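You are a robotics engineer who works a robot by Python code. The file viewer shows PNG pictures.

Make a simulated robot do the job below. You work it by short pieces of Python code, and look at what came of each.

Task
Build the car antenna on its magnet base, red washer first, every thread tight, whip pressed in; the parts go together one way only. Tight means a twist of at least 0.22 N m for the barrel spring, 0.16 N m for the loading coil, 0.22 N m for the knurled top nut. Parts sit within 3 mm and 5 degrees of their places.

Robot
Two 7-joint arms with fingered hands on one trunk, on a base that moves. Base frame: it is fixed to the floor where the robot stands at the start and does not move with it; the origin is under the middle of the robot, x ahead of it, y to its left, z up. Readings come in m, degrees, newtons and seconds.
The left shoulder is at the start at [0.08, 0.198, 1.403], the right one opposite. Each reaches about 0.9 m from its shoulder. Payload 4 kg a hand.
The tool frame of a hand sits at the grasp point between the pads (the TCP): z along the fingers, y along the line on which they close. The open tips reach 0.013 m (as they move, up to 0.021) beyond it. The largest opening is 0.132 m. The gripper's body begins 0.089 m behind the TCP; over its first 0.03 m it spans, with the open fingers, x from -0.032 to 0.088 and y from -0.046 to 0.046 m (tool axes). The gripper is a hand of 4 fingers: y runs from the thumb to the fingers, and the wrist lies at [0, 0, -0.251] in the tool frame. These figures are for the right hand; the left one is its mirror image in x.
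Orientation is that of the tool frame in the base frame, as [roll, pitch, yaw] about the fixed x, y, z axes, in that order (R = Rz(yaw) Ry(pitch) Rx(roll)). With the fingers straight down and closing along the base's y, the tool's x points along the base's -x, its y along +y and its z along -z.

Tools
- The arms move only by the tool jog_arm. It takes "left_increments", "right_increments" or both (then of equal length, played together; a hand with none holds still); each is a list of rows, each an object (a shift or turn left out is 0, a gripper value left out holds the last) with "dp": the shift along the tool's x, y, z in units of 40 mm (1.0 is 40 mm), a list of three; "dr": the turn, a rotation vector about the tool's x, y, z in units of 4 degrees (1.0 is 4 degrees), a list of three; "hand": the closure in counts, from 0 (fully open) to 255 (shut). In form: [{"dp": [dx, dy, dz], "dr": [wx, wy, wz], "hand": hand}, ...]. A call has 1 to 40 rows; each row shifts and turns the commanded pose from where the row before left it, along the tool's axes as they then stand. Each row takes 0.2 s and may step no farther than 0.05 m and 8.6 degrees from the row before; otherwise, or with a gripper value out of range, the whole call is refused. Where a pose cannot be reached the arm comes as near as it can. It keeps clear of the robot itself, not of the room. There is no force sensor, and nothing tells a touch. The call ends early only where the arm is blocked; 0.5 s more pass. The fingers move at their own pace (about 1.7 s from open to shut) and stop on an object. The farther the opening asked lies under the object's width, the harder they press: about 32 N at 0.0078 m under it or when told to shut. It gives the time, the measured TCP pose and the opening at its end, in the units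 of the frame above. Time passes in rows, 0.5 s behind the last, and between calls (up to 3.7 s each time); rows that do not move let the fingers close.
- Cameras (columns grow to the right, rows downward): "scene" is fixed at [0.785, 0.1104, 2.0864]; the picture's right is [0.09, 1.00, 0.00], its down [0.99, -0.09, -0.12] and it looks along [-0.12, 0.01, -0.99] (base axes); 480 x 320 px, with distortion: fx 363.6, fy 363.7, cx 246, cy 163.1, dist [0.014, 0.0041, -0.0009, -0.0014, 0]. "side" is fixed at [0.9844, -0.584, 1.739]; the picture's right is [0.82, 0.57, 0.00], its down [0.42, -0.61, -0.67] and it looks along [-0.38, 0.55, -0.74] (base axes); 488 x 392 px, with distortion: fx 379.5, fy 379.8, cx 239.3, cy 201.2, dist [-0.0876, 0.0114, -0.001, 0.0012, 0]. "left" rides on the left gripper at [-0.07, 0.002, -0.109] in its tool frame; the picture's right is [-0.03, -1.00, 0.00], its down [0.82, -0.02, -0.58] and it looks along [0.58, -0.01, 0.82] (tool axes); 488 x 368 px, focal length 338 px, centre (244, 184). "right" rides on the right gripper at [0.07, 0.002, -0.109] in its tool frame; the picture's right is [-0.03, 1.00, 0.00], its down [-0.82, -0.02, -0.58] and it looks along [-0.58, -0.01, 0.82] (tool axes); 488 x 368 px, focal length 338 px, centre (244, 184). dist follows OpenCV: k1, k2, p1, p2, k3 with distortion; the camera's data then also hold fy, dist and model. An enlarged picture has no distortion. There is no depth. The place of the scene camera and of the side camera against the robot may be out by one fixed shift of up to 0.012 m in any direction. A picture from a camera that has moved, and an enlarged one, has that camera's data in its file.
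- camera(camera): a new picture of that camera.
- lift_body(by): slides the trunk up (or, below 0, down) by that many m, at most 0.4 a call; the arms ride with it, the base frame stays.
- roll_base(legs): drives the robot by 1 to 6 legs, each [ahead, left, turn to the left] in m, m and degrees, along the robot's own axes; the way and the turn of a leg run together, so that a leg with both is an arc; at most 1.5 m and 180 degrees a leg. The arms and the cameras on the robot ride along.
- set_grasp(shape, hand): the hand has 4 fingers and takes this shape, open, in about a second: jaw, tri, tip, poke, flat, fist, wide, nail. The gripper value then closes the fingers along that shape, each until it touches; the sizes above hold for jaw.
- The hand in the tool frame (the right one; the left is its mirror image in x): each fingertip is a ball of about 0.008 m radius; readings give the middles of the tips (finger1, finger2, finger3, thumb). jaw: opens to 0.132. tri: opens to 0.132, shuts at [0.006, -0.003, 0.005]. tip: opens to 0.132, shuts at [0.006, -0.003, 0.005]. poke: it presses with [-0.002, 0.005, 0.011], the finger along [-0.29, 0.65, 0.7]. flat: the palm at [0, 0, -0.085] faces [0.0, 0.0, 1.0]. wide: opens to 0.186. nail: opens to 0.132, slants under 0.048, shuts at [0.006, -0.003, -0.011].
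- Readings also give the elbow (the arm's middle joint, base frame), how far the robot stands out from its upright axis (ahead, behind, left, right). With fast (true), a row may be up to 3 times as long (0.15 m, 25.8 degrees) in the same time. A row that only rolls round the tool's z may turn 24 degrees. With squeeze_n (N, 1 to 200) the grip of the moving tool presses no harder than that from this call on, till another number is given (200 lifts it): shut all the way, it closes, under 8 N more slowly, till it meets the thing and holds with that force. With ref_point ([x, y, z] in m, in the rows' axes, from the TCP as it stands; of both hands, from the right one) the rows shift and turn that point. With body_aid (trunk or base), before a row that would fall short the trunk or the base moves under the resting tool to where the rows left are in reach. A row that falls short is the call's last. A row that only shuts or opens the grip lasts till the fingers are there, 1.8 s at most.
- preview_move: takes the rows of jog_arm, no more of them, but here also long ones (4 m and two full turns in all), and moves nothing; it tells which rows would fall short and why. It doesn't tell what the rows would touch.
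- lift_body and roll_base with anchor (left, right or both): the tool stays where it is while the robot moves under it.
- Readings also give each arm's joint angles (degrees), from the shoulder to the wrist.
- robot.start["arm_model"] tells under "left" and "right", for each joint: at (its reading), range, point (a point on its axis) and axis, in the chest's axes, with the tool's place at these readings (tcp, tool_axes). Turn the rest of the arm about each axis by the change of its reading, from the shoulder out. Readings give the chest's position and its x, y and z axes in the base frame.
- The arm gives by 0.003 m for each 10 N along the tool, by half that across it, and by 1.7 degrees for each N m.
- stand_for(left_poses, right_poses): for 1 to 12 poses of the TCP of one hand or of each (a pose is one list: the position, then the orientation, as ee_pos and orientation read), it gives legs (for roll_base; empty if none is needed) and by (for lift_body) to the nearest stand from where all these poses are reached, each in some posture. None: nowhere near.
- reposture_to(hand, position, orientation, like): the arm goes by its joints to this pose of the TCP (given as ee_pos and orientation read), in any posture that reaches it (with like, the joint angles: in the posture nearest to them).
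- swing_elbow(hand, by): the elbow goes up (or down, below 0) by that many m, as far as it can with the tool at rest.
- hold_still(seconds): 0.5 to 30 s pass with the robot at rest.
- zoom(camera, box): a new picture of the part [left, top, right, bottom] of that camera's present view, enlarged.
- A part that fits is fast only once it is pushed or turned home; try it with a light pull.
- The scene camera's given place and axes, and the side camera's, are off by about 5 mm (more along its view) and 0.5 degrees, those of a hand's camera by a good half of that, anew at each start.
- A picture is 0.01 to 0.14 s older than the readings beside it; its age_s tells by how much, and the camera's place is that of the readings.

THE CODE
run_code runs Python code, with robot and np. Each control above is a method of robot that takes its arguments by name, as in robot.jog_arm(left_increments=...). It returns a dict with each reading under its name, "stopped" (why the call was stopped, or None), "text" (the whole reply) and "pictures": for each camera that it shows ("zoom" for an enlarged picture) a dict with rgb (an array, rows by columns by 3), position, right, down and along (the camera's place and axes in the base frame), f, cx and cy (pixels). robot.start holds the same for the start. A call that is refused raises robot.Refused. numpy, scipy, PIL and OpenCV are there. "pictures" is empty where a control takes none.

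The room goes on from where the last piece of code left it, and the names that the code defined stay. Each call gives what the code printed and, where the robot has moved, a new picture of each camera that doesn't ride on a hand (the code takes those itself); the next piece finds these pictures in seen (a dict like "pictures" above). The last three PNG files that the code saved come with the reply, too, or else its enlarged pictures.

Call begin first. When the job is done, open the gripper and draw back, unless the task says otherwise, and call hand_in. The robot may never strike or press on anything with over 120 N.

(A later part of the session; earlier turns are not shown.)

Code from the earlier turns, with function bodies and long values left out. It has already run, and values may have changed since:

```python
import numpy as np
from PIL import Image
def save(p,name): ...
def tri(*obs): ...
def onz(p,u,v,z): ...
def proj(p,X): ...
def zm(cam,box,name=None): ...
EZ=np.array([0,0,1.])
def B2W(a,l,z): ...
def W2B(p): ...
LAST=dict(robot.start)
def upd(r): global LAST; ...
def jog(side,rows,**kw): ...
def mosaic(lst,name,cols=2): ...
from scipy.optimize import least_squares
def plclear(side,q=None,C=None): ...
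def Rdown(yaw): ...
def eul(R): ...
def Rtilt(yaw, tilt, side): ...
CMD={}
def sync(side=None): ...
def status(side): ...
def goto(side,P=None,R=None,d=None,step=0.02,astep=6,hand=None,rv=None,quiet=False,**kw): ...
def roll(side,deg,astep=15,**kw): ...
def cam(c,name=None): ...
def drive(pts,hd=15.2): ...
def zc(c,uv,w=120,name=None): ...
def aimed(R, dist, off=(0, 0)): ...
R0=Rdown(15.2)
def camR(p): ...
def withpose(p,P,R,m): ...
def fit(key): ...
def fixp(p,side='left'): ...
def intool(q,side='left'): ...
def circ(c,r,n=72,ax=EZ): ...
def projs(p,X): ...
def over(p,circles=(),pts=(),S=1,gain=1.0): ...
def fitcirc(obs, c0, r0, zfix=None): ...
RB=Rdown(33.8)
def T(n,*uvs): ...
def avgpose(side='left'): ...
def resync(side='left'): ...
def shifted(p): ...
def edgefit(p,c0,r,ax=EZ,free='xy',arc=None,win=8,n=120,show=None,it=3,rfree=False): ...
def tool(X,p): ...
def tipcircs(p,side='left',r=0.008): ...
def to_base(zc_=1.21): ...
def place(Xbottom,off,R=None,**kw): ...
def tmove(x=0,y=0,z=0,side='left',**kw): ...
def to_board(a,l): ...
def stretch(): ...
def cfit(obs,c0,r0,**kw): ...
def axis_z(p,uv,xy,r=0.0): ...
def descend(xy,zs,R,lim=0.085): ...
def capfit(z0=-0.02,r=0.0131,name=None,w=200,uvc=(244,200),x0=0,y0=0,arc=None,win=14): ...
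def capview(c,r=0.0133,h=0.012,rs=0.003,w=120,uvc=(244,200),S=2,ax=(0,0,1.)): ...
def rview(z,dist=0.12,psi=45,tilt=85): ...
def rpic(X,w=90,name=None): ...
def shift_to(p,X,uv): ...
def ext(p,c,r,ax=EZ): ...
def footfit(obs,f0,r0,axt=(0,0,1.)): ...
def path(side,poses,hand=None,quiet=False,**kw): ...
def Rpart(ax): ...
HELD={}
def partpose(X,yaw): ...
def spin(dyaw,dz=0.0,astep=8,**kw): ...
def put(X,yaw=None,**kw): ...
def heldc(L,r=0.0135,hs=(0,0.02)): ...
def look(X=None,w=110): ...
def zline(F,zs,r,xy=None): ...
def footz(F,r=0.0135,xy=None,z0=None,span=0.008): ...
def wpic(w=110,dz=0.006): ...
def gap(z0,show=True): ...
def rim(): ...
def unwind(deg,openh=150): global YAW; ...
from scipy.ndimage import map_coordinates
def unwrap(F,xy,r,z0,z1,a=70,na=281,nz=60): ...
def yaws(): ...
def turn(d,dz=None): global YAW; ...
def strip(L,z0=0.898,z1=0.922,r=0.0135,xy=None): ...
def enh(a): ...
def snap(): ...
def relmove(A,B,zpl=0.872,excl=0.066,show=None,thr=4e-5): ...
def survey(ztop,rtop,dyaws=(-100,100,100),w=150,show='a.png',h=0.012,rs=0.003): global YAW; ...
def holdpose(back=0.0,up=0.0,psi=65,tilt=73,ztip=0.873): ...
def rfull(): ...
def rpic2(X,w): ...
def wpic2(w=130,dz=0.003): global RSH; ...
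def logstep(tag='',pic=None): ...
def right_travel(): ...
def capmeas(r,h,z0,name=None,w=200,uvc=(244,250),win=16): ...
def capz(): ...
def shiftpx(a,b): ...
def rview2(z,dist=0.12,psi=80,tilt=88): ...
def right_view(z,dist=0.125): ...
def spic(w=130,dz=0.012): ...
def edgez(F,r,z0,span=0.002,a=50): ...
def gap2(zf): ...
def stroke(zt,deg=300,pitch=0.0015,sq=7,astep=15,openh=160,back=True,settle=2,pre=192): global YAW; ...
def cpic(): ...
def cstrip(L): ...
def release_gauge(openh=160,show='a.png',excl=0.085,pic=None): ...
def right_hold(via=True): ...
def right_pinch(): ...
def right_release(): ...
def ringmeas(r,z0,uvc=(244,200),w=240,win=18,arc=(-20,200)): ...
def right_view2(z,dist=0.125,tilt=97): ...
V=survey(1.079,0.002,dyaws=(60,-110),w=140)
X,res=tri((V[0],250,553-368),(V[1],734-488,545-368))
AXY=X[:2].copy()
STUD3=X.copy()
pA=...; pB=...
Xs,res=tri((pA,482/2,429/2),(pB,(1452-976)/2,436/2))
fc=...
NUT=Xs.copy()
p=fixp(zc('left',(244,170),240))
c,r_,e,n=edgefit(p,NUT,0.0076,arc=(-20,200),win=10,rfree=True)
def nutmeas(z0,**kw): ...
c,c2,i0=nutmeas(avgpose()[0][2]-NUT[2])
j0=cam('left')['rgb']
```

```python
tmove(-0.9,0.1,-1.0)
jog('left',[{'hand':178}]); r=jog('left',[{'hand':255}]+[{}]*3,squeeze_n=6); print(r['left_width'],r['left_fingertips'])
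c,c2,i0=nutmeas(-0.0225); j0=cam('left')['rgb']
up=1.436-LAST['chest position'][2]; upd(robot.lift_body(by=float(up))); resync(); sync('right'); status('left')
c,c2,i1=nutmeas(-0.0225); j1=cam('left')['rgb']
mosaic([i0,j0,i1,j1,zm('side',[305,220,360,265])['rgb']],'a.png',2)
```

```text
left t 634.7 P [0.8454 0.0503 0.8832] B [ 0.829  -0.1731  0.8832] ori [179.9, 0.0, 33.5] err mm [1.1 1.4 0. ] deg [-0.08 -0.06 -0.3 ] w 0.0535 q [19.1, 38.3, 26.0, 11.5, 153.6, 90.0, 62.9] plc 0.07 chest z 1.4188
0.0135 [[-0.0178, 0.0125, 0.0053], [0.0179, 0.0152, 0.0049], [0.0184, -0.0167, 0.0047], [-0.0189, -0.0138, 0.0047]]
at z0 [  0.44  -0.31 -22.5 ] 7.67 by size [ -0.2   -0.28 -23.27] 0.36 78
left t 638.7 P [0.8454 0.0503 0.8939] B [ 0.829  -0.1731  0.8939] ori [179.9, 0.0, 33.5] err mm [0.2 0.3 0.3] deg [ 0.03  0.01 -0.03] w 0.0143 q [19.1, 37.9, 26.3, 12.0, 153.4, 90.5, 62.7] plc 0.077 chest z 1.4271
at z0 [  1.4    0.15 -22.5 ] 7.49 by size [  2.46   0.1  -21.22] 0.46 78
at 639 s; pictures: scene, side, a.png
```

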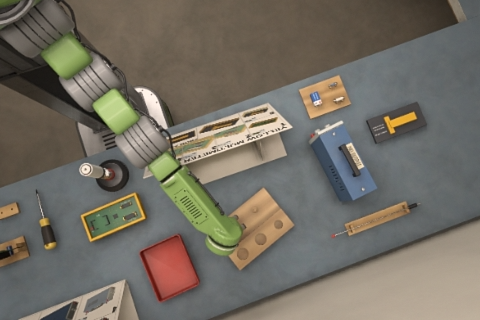

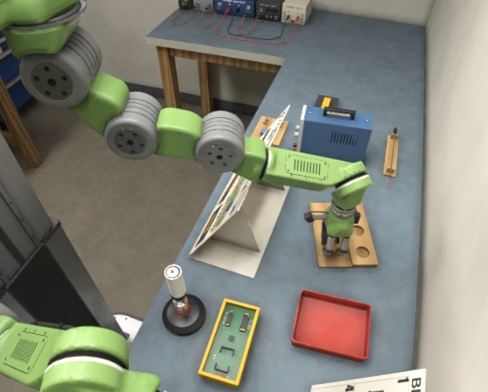

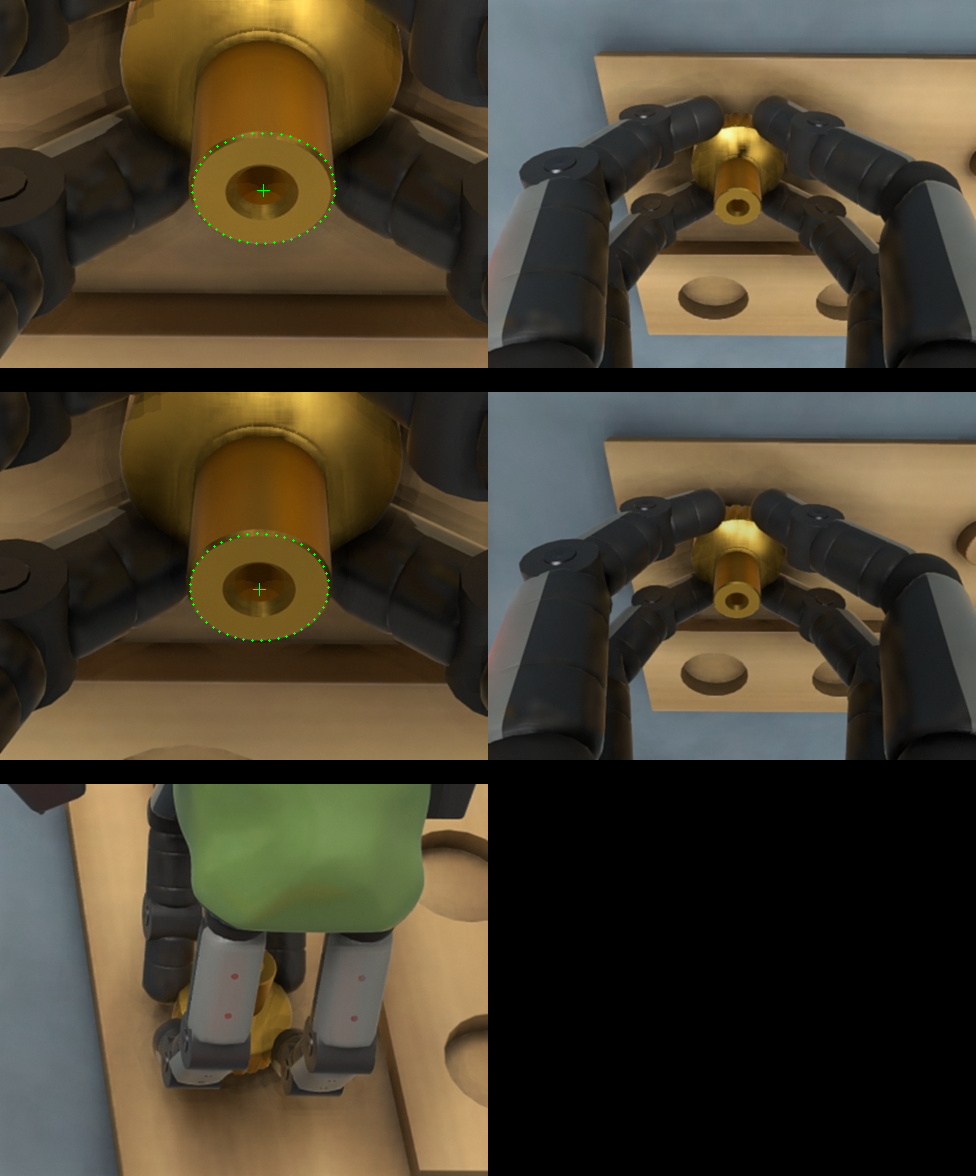

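```python
stretch()
goto('left',d=[0,0,0.035],step=0.012)
c,c2,i0=nutmeas(-0.0225)
if plclear('left')<0.085: stretch()
goto('left',d=[0,0,0.07],step=0.02)
c,c2,i1=nutmeas(-0.0225)
mosaic([i0,i1,cam('left')['rgb']],'a.png',3)
```

```text
left t 639.9 P [0.8438 0.0494 0.8928] B [ 0.8272 -0.1736  0.8928] ori [179.9, 0.0, 33.5] err mm [-1.4 -0.6 -0.8] deg [ 0.03  0.01 -0.03] w 0.0147 q [19.1, 40.7, 26.0, 5.7, 155.3, 85.8, 64.6] plc 0.09 chest z 1.4326
left t 640.8 P [0.8454 0.0483 0.9294] B [ 0.8285 -0.175   0.9294] ori [179.9, -0.1, 33.5] err mm [ 0.2 -1.7  0.8] deg [ 0.08 -0.08 -0.03] w 0.0147 q [19.1, 33.5, 37.0, 9.5, 151.4, 95.4, 60.7] plc 0.097 chest z 1.4321
at z0 [  1.51  -0.03 -22.5 ] 7.49 by size [  2.57  -0.08 -21.22] 0.76 78
left t 641.9 P [0.8435 0.0489 0.999 ] B [ 0.8268 -0.174   0.999 ] ori [179.9, -0.1, 33.6] err mm [-1.7 -1.1  0.4] deg [ 0.08 -0.08  0.07] w 0.0142 q [19.1, 27.5, 49.4, 15.7, 143.3, 112.8, 52.6] plc 0.121 chest z 1.4258
at z0 [  0.93   0.25 -22.5 ] 7.91 by size [ -1.88   0.37 -25.92] 0.2 78
at 642 s; pictures: scene, side, a.png
```

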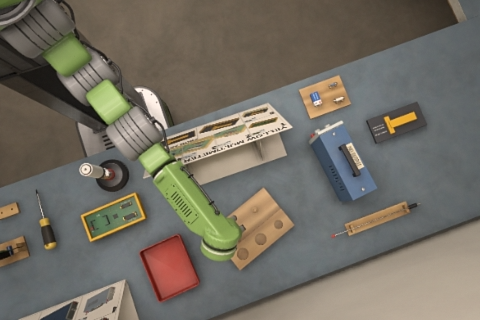

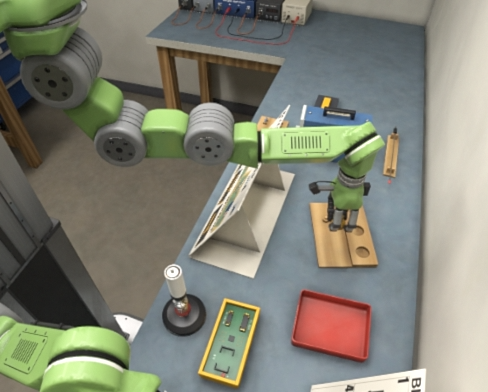

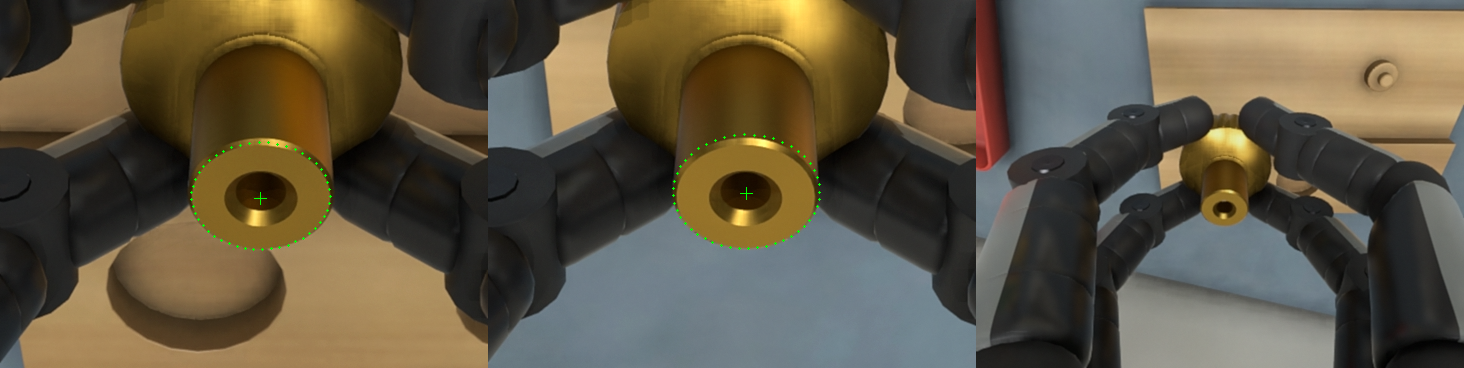

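```python
resync()
if to_base(1.21):
    right_view2(1.065,0.125,98)
    YAW=35; goto('left',[AXY[0],AXY[1],1.17],Rdown(YAW)); resync(); goto('left',[AXY[0],AXY[1],1.105],Rdown(YAW),step=0.015)
    RSH=np.zeros(3)
    YAW=80; goto('left',R=Rdown(YAW),astep=15,quiet=True)
    F1=rpic(STUD3+[0,0,0.02],150); L1=avgpose()
    roll('left',90); YAW-=90
    F2=rpic(STUD3+[0,0,0.02],150); L2=avgpose()
    cs=[(STUD3,0.002),(STUD3-[0,0,0.0112],0.018)]
    mosaic([over(F1,cs,[],2,1.3),over(F2,cs,[],2,1.3)],'a.png')
    q=intool(zc('left',(248,175),170)); Image.fromarray(over(q,[],[],2,1.3)).save('b.png')
```

```text
left t 646.8 P [ 0.917  -0.1878  1.21  ] B [ 0.8357 -0.4217  1.21  ] ori [179.8, 0.0, 15.3] err mm [1.  0.5 0. ] deg [-0.19 -0.05  0.1 ] w 0.0142 q [-6.8, 34.2, 69.0, 12.8, 113.2, 156.0, 30.4] plc 0.251 chest z 1.4268
at [-0.043 -0.621 14.862] [0.1203, -0.6108, 14.8] t 649.9
right t 656.9 P [ 0.6094 -0.4472  1.0651] B [ 0.4708 -0.5913  1.0651] ori [-0.5, -82.0, -99.8] err mm [0.1 1.5 0.1] deg [ 0.01  0.07 -0.3 ] w 0.1312 q [-0.8, -23.1, 48.2, 51.7, 127.4, -79.3, 4.3] plc 0.488 chest z 1.4285
left t 658.2 P [ 0.6308 -0.3246  1.1711] B [ 0.5236 -0.4786  1.1711] ori [-179.7, -0.1, 35.0] err mm [-0.2  1.   1.1] deg [0.3  0.09 0.  ] w 0.0142 q [-6.3, 11.6, 84.4, 20.6, 111.3, 157.7, 48.0] plc 0.293 chest z 1.4306
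left t 659.5 P [ 0.6312 -0.3256  1.103 ] B [ 0.5237 -0.4797  1.103 ] ori [179.6, -0.1, 35.0] err mm [ 0.2  0.  -2. ] deg [-0.27 -0.31 -0.  ] w 0.0127 q [-6.1, 6.4, 74.1, 31.7, 121.6, 146.2, 57.6] plc 0.242 chest z 1.4327
left t 662.3 P [ 0.6311 -0.325   1.1029] B [ 0.5238 -0.4791  1.1029] ori [-180.0, 0.1, -10.2] err mm [ 0.1  0.6 -2.1] deg [ 0.02  0.1  -0.2 ] w 0.0128 q [-6.3, 6.1, 83.4, 17.7, 128.4, 136.8, 19.6] plc 0.243 chest z 1.4327
at 662 s; pictures: scene, side, a.png, b.png
```

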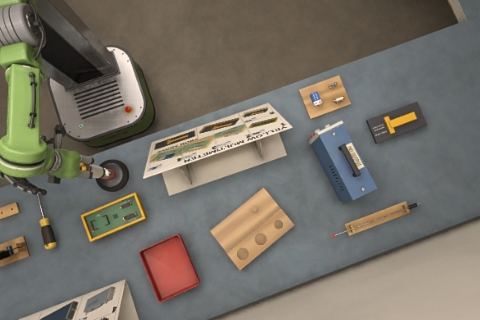

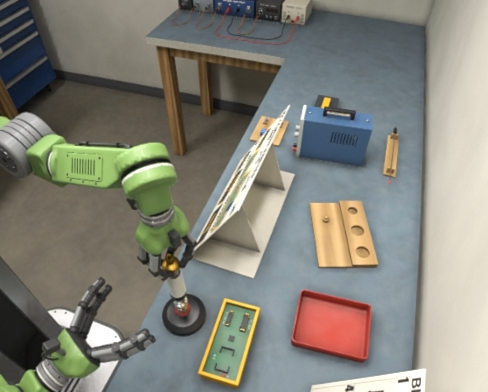

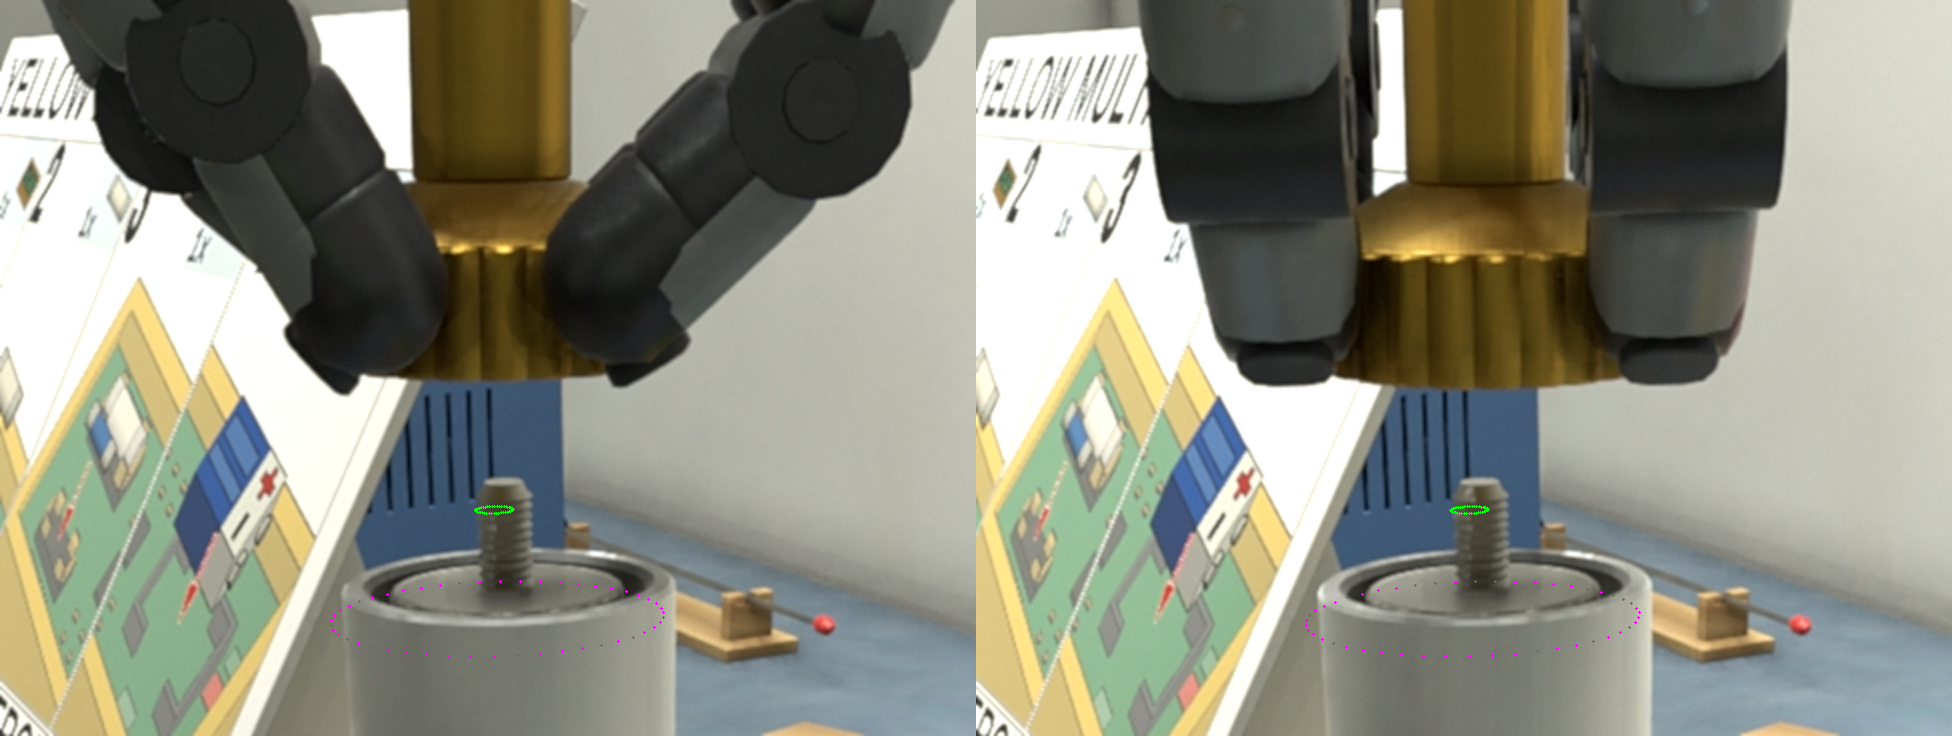

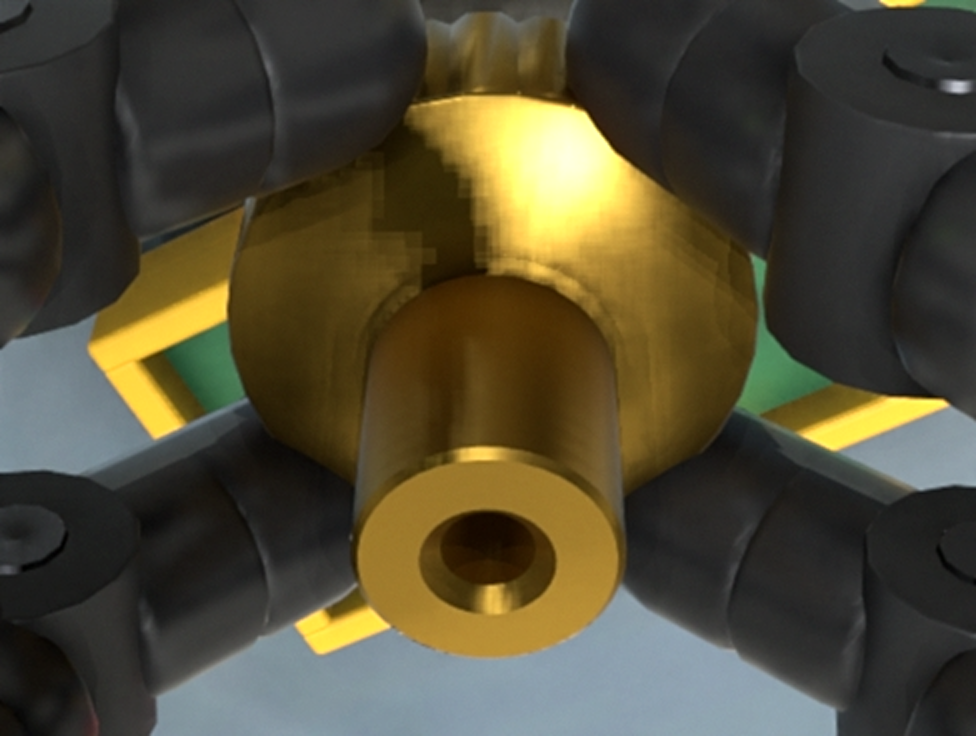

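```python
RSH=RSH+shift_to(F1,STUD3,(504/2,483/2)); print('RSH',RSH*1000)
F1['position']=F1['position']+RSH; F2['position']=F2['position']+RSH
def linedist(p,A,B,uv):
    a,b=projs(p,[A,B]); d=(b-a)/np.linalg.norm(b-a); w=np.array(uv)-a; return d[0]*w[1]-d[1]*w[0]
def axisfit(obs,z0):
    def f(x):
        e=[]; ft=x[:3]; ax=np.array([x[3],x[4],1.])
        for p,(P,R),cl,vb in obs:
            e+=[linedist(p,P+R@ft,P+R@(ft-ax*0.03),uv) for uv in cl]; e.append(ext(p,P+R@ft,0.0178,R@ax)[2]-vb)
        return e
    s=least_squares(f,[0.001,0.001,z0,0.001,0.001],x_scale=[1e-3]*3+[0.01]*2); return s.x,np.round(s.fun,1)
x,e=axisfit([(F1,L1,[(490.5/2,5),(491.5/2,85)],381/2),(F2,L2,[(508.5/2,5),(511.5/2,87.5)],389/2)],0.0125); print(x[:3]*1000,np.degrees(x[3:]),e)
print('top in left cam',onz(q,488/2,560/2,x[2]-0.035)*1000,'rim',fitcirc([(q,[(228/2,305/2),(757/2,310/2),(495/2,96/2)])],[0,0,0],0.018,x[2]-0.012)[0]*1000)
HELD.update(foot=x[:3].copy(),ax=np.array([x[3],x[4],1.]))
resync(); put(STUD3+[0,0,0.003],-10,step=0.005,astep=8)
F1=rpic(STUD3+[0,0,0.014],130); L1=avgpose()
spin(90)
F2=rpic(STUD3+[0,0,0.014],130); L2=avgpose()
mosaic([over(F,[(STUD3,0.002),(STUD3+[0,0,0.022],0.008),(STUD3+[0,0,0.032],0.008)],[],2,1.3) for F,L in[(F1,L1),(F2,L2)]],'a.png')
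for L in(L1,L2): print((L[0]+L[1]@HELD['foot']-STUD3)*1000)
```

```text
RSH [-1.2597 -0.2033 -2.5329]
[ 1.7797 -0.2233 13.0033] [ 0.5584 -0.1199] [ 0.8 -0.8 -0.6  0.5 -0.5  0.6]
top in left cam [  1.5051   0.4242 -21.9967] rim [ 1.0556 -0.0205  1.0033 17.7659]
left t 663.0 P [ 0.6295 -0.3245  1.0954] B [ 0.5224 -0.4782  1.0954] ori [179.9, 0.2, -9.9] err mm [0.2 1.  1. ] deg [-0.04 -0.36  0.1 ] w 0.0128 q [-6.3, 5.0, 82.7, 19.0, 129.1, 135.8, 20.5] plc 0.238 chest z 1.4327
left t 665.8 P [ 0.6316 -0.3265  1.0955] B [ 0.5239 -0.4807  1.0955] ori [179.8, 0.7, 80.3] err mm [0.7 0.8 1.1] deg [-0.15 -0.05  0.3 ] w 0.0139 q [-6.1, 7.3, 68.0, 38.5, 118.9, 150.1, 99.9] plc 0.238 chest z 1.4327
[0.5447 0.0094 3.7473]
[0.1933 0.4203 4.0992]
at 666 s; pictures: scene, side, a.png
```

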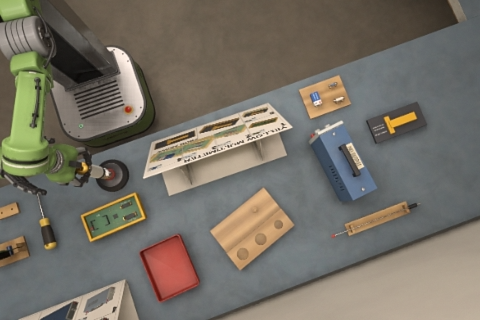

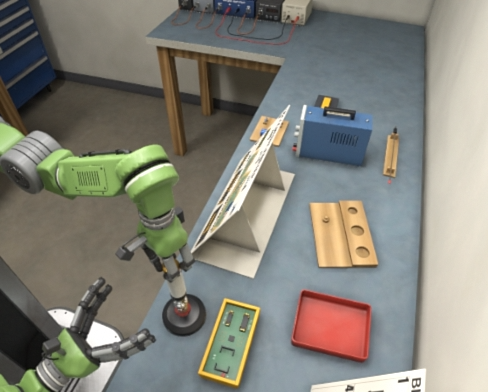

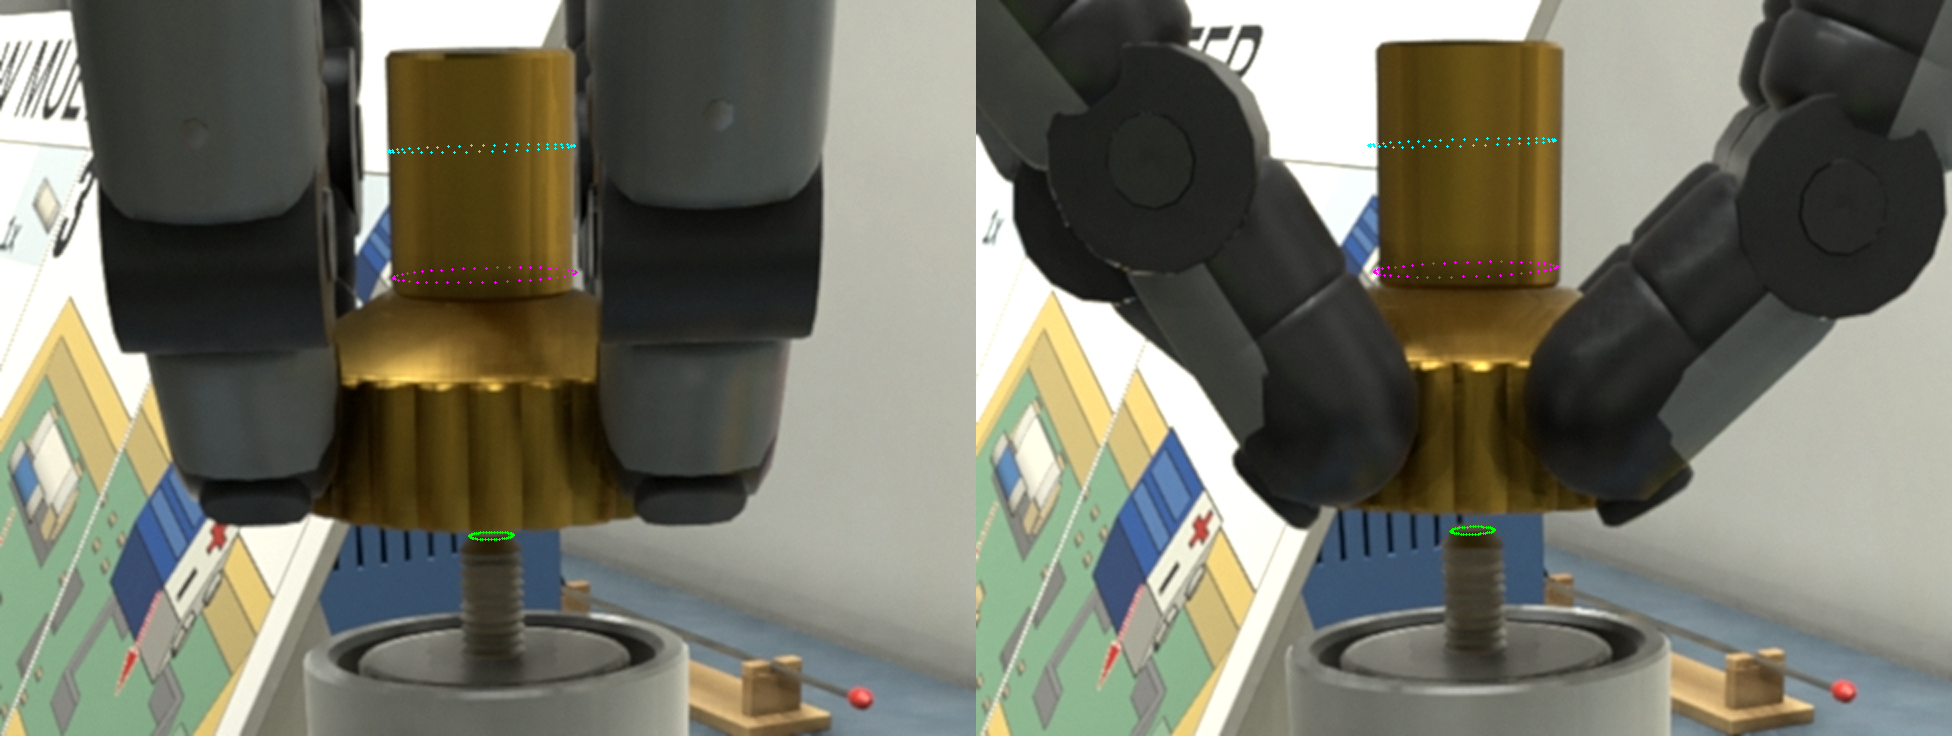

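```python
SZ=STUD3[2]-0.0112
def gap3(zf,span=0.002):
    F=rpic(np.array([AXY[0],AXY[1],SZ+0.008]),110)
    h=np.array([AXY[0],AXY[1],0])-F['position']; h[2]=0; h/=np.linalg.norm(h); s=np.cross(h,EZ)
    zs=np.arange(SZ-0.004,SZ+0.032,0.00005)
    prof=0
    for a in np.radians(np.arange(-10,11,2)):
        X=np.c_[np.full(len(zs),AXY[0]),np.full(len(zs),AXY[1]),zs]-h*0.0178*np.cos(a)+s*0.0178*np.sin(a); uv=projs(F,X)
        prof=prof+np.array([map_coordinates(F['rgb'][...,c].astype(float),[uv[:,1],uv[:,0]],order=1,mode='nearest') for c in range(3)])/11
    gold=(prof[0]-prof[2])/(prof[0]+prof[2]+10); g=np.gradient(np.convolve(gold,np.ones(7)/7,'same')); m=np.abs(zs-zf)<span
    z=zs[m][g[m].argmax()]
    print('nut foot over sleeve top mm',round((z-SZ)*1000,2)); return z,zline(F,[z,SZ],0.0178,AXY)
ims=[]; zf=STUD3[2]+0.004
put(HELD['X']+[0,-0.0003,0],quiet=True)
for dz in [-0.0035,-0.0025,-0.002,-0.0015]:
    put(HELD['X']+[0,0,dz],step=0.002,quiet=True); L=avgpose()
    print('foot by arm',np.round((L[0]+L[1]@HELD['foot']-STUD3)*1000,1),LAST['left_width'])
    zf,im=gap3(zf+dz*0.7,0.003); ims.append(im)
mosaic(ims,'a.png',2)
```

```text
foot by arm [-1.  -0.1 -0.5] 0.0139
nut foot over sleeve top mm 11.05
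foot by arm [-1.   0.6 -0.8] 0.014
nut foot over sleeve top mm 10.15
foot by arm [-0.7  0.6 -5.6] 0.014
nut foot over sleeve top mm 10.4
foot by arm [-0.6  0.9 -6.7] 0.0138
nut foot over sleeve top mm 8.45
at 669 s; pictures: scene, side, a.png
```

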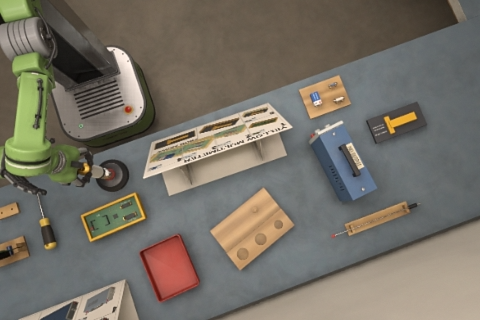

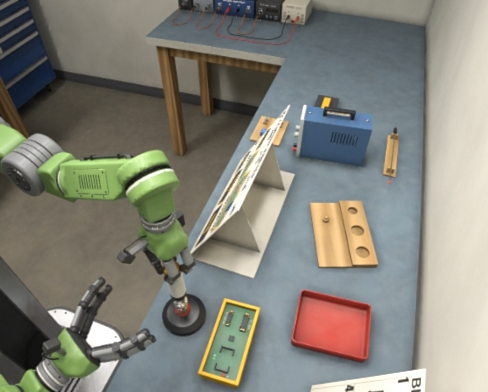

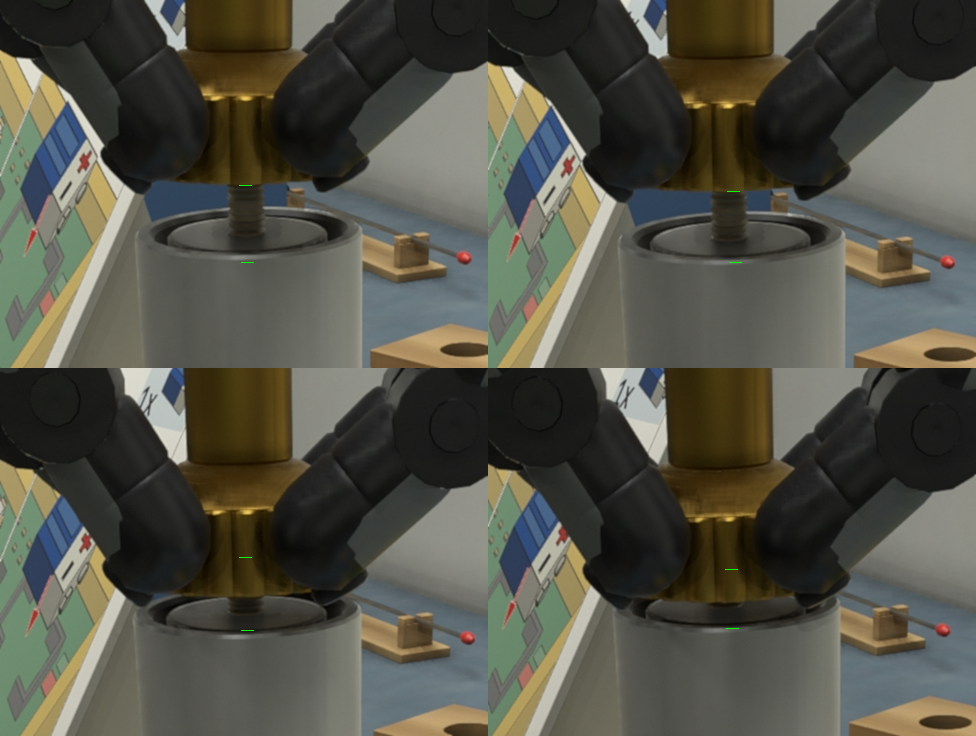

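```python
def gap3(zf,span=0.002):
    F=rpic(np.array([AXY[0],AXY[1],SZ+0.008]),110)
    h=np.array([AXY[0],AXY[1],0])-F['position']; h[2]=0; h/=np.linalg.norm(h); s=np.cross(h,EZ)
    zs=np.arange(SZ-0.004,SZ+0.032,0.00005); prof=0
    for a in np.radians(np.arange(-10,11,2)):
        X=np.c_[np.full(len(zs),AXY[0]),np.full(len(zs),AXY[1]),zs]-h*0.0178*np.cos(a)+s*0.0178*np.sin(a); uv=projs(F,X)
        prof=prof+np.array([map_coordinates(F['rgb'][...,c].astype(float),[uv[:,1],uv[:,0]],order=1,mode='nearest') for c in range(3)])/11
    sm=lambda x:np.gradient(np.convolve(x,np.ones(7)/7,'same'))
    g=sm((prof[0]-prof[2])/(prof[0]+prof[2]+10)); m=np.abs(zs-zf)<span; z=zs[m][g[m].argmax()]
    g2=sm(prof.mean(0)); m=(np.abs(zs-SZ)<0.0018)&(zs<z+0.0003); z2=zs[m][g2[m].argmin()]
    print('nut foot over sleeve top mm',round((z-z2)*1000,2),'sleeve',round((z2-SZ)*1000,2)); return z,zline(F,[z,z2],0.0178,AXY)
ims=[]; zf,im=gap3(SZ+0.004); ims.append(im)
put(HELD['X']+[0.0006,-0.0003,-0.001],quiet=True); zf,im=gap3(zf); ims.append(im)
for d in [90,90,65]:
    if not spin(-d,-0.001*d/360): break
    zf,im=gap3(zf-0.0002); ims.append(im)
mosaic(ims,'a.png',3)
```

```text
nut foot over sleeve top mm 3.5 sleeve 0.1
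nut foot over sleeve top mm 3.4 sleeve 0.1
left t 672.4 P [ 0.6299 -0.3253  1.0844] B [ 0.5226 -0.4791  1.0844] ori [179.4, 0.2, -10.0] err mm [-0.   0.8  0.7] deg [-0.53 -0.27  0.  ] w 0.0138 q [-6.0, 4.5, 79.8, 22.3, 129.5, 136.0, 20.2] plc 0.229 chest z 1.4325
nut foot over sleeve top mm 3.2 sleeve 0.1
left t 675.2 P [ 0.6311 -0.3251  1.0843] B [ 0.5238 -0.4792  1.0843] ori [179.9, 0.4, -100.1] err mm [-0.6 -0.5  0.9] deg [-0.16  0.01 -0.1 ] w 0.0138 q [-6.4, 5.1, 84.6, 15.3, 130.9, 132.5, -67.3] plc 0.231 chest z 1.4252
nut foot over sleeve top mm 3.0 sleeve 0.45
left t 677.4 P [ 0.6326 -0.3249  1.0839] B [ 0.5253 -0.4794  1.0839] ori [180.0, 0.4, -165.1] err mm [-0.5  0.7  0.6] deg [-0.16  0.12 -0.1 ] w 0.0137 q [-6.3, 5.2, 84.9, 15.5, 131.1, 132.8, -132.4] plc 0.23 chest z 1.4199
nut foot over sleeve top mm 2.9 sleeve -0.45
at 677 s; pictures: scene, side, a.png
```

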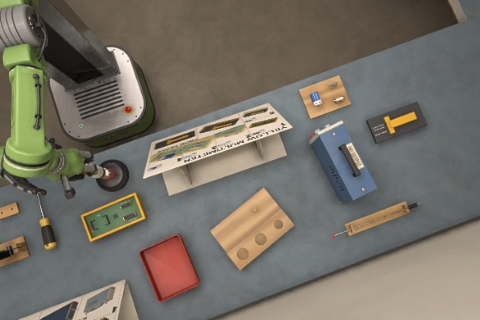

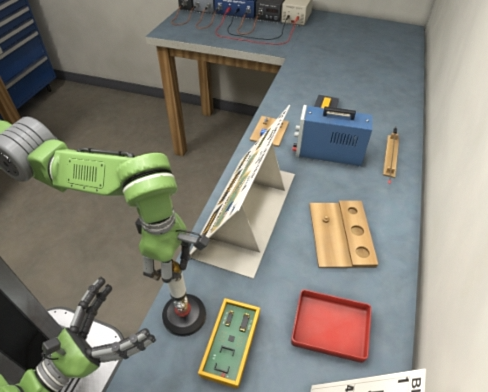

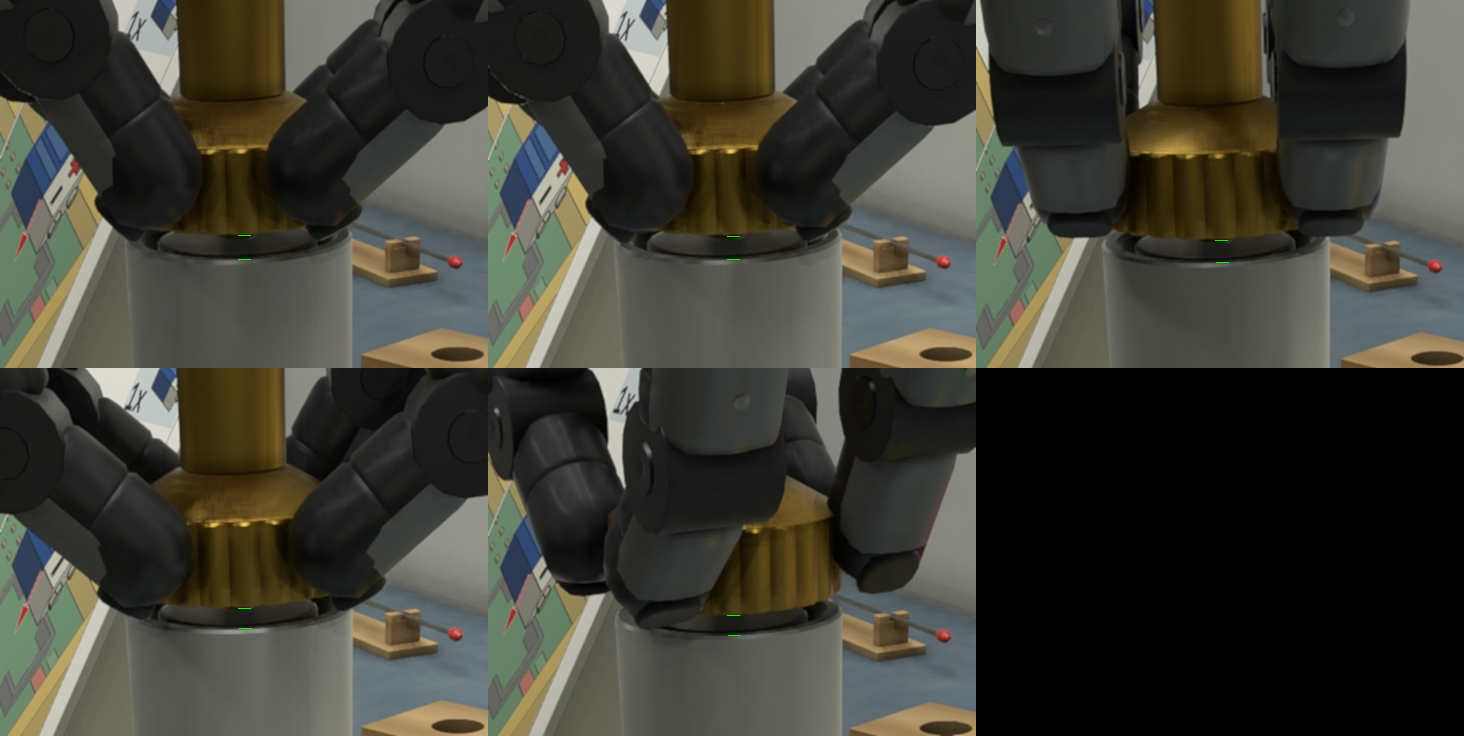

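```python
jog('left',[{'hand':140}]); jog('left',[{}])
YAW=HELD['yaw']; resync(); goto('left',[AXY[0],AXY[1],1.10],Rdown(YAW),step=0.006)
zf,im=gap3(SZ+0.003)
ZT=zf+0.036
V=survey(ZT,0.002,dyaws=(100,100,93),w=100)
def socket(V,z):
    o=[]
    for p in V:
        c,r,e,n=edgefit(p,[AXY[0],AXY[1],z],0.0038,win=30,rfree=False,it=1); c,r,e,n=edgefit(p,c,0.0038,win=8,rfree=True); o.append((p,*proj(p,c)))
    return tri(*o)
mosaic([over(v,[([AXY[0],AXY[1],ZT],0.0038),([AXY[0],AXY[1],ZT],0.0076)],[],1,1.0) for v in V]+[im],'a.png',2); print(YAW); status('left')
```

```text
left t 680.2 P [ 0.6312 -0.3258  1.102 ] B [ 0.5237 -0.4799  1.102 ] ori [179.9, 0.2, -164.8] err mm [ 0.2 -0.2  2. ] deg [ 0.15 -0.17  0.2 ] w 0.0587 q [-6.4, 6.5, 85.5, 15.0, 128.8, 136.0, -134.4] plc 0.242 chest z 1.4236
nut foot over sleeve top mm 2.9 sleeve 0.1
128
left t 684.6 P [ 0.6313 -0.3258  1.101 ] B [ 0.5238 -0.4799  1.101 ] ori [179.9, 0.2, 127.9] err mm [ 0.3 -0.2  1. ] deg [-0.1 -0.2 -0.1] w 0.0587 q [-6.3, 8.5, 67.0, 40.0, 114.5, 154.5, 143.9] plc 0.242 chest z 1.4273
at 685 s; pictures: scene, side, a.png
```

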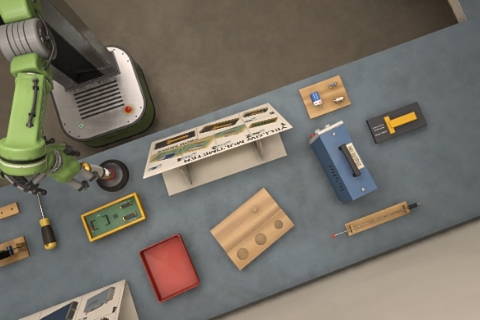

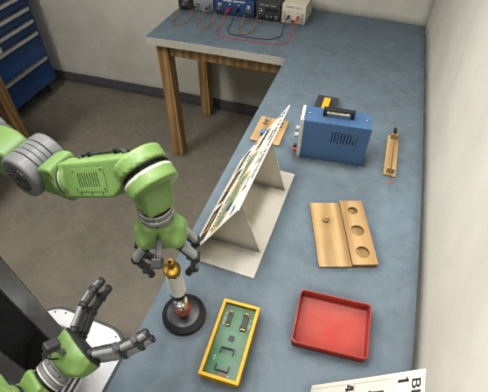

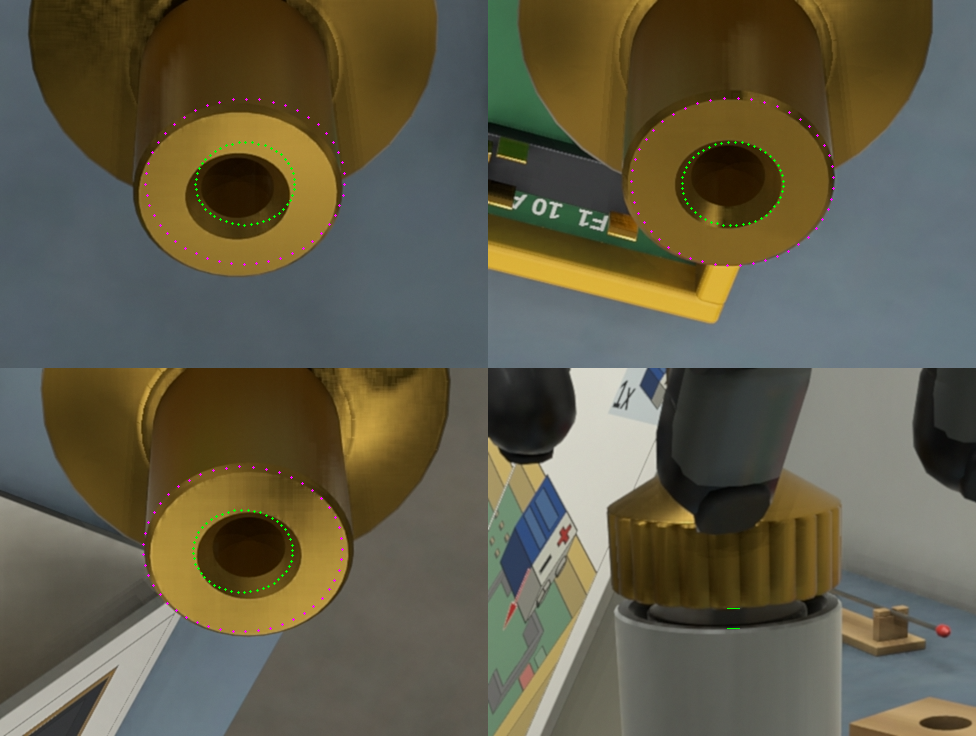

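```python
X,res=tri((V[0],238,196),(V[1],728-488,186),(V[2],249,556-368)); print('nut top',X,res); AXY=X[:2].copy(); NTOP=X.copy()
ims=[]
for k in range(2):
    if not stroke(zf+0.0125,300,0.001,sq=6,openh=140,pre=176): break
    zf,im=gap3(zf-0.0008,0.0012); ims.append(im)
mosaic(ims,'a.png',2)
```

```text
nut top [ 0.6308 -0.3262  1.1072] [0.0001 0.     0.0001]
grip 0.0109 [ 14.2  14.5 -12.8 -11.5] 0.0102 q7 -139.2 P [0.6304, -0.3265, 1.0815] ori [180.0, -0.1, -172.1] cmd yaw -172
nut foot over sleeve top mm 2.4 sleeve -0.05
grip 0.009 [ 14.   17.6 -15.2  -6.5] 0.0094 q7 -138.8 P [0.6311, -0.3287, 1.0802] ori [179.7, 0.0, -172.2] cmd yaw -172
nut foot over sleeve top mm 1.4 sleeve -0.25
at 713 s; pictures: scene, side, a.png
```

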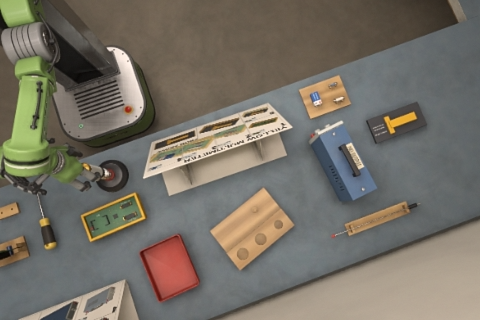

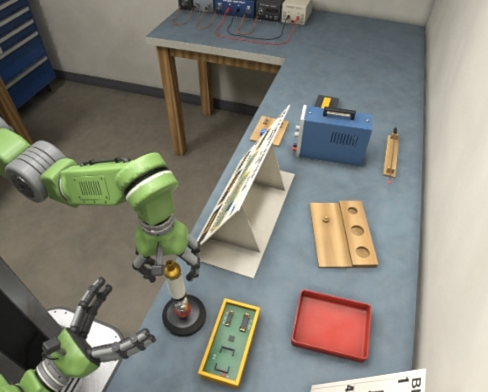

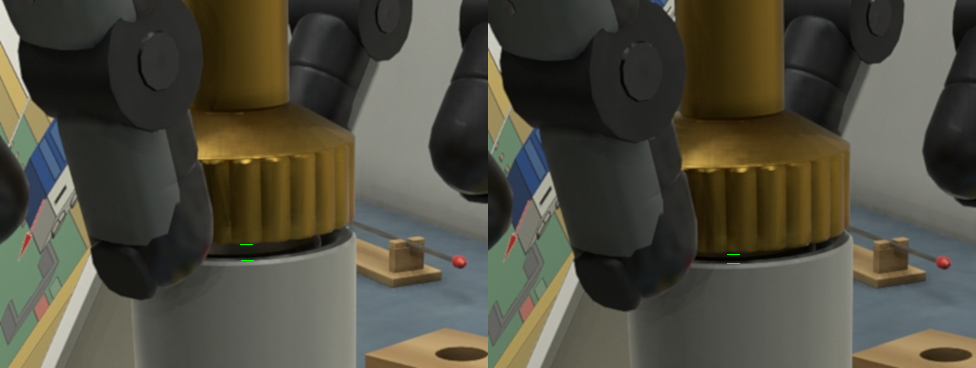

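```python
import inspect
stroke(zf+0.0125,300,0.001,sq=6,openh=140,pre=176)
zf,im=gap3(zf-0.0008,0.0012)
save(im,'a.png') if isinstance(im,dict) else Image.fromarray(im).save('a.png')
```

```text
grip 0.0147 [ 16.9  13.1  -9.8 -15.9] 0.0139 q7 -139.1 P [0.6301, -0.3268, 1.079] ori [-179.9, 0.0, -172.3] cmd yaw -172
nut foot over sleeve top mm 0.2 sleeve -0.35
at 726 s; pictures: scene, side, a.png
```

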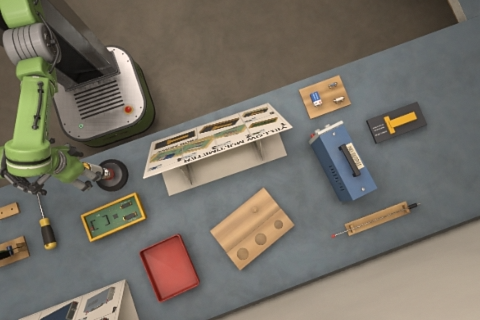

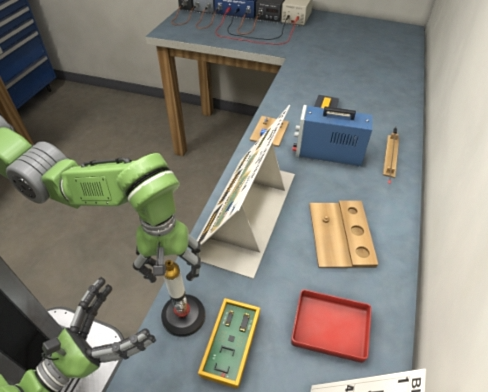

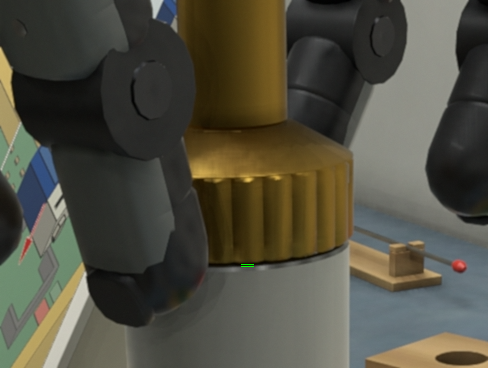

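```python
print(CMD['right'][0], eul(CMD['right'][1])); print(holdpose(0.10,0.035)[0], eul(holdpose(0.10,0.035)[1]))
sync('right')
ok=goto('right',*rview2(1.04,0.165,76,88),step=0.015,astep=4)
print(LAST['right_joint angles'],LAST['chest position'])
```

```text
[ 0.6093 -0.4487  1.065 ] [2.0355549961366507e-13, -81.99999999999999, -100.00000000000018]
[ 0.5874 -0.4191  0.9267] [180.0, -73.00000000000001, 65.00000000000003]
right t 727.5 P [ 0.5911 -0.4864  1.042 ] B [ 0.4429 -0.6244  1.042 ] ori [-179.5, -87.9, 76.1] err mm [ 0.3 -0.1  2. ] deg [-0.09  0.04  0.6 ] w 0.1312 q [5.1, -34.8, 55.9, 56.5, 115.6, -79.1, 9.7] plc 0.531 chest z 1.4328
[5.1, -34.8, 55.9, 56.5, 115.6, -79.1, 9.7] [0.123, -0.609, 1.4328]
at 727 s; pictures: scene, side
```

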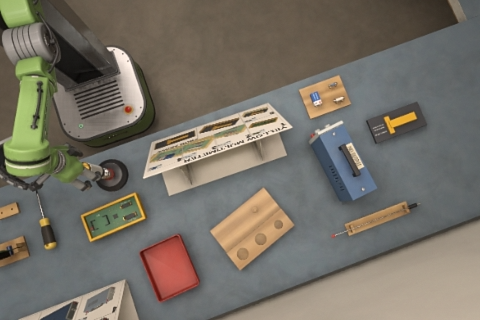

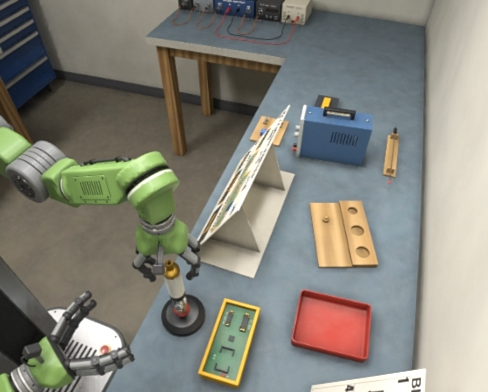

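```python
ok=right_hold(); print(ok); status('left')
p=cam('right'); save(p,'a.png')
s=zc('side',proj(seen['side'],np.array([AXY[0],AXY[1],0.9])),120); save(s,'b.png')
print(np.array(LAST['right_fingertips']))
```

```text
right t 733.0 P [ 0.6309 -0.3287  0.9027] B [ 0.5226 -0.4826  0.9027] ori [179.8, -72.8, 65.4] err mm [ 1.2 -0.2 -1. ] deg [-0.21  0.03  0.21] w 0.1312 q [-24.9, -3.4, 31.2, 38.4, 108.4, -28.7, -13.0] plc 0.391 chest z 1.4331
True
left t 733.0 P [ 0.6299 -0.3256  1.0824] B [ 0.5225 -0.4794  1.0824] ori [-179.8, -0.1, 128.1] err mm [-0.9  0.6  2.4] deg [-0.04  0.22  0.1 ] w 0.0593 q [-6.4, 9.5, 57.6, 48.7, 112.9, 156.0, 142.6] plc 0.23 chest z 1.4331
[[ 0.0188  0.0742  0.0043]
 [-0.0174  0.0734  0.0056]
 [-0.0174 -0.0738  0.0053]
 [ 0.0187 -0.0735  0.0055]]
at 733 s; pictures: scene, side, a.png, b.png
```

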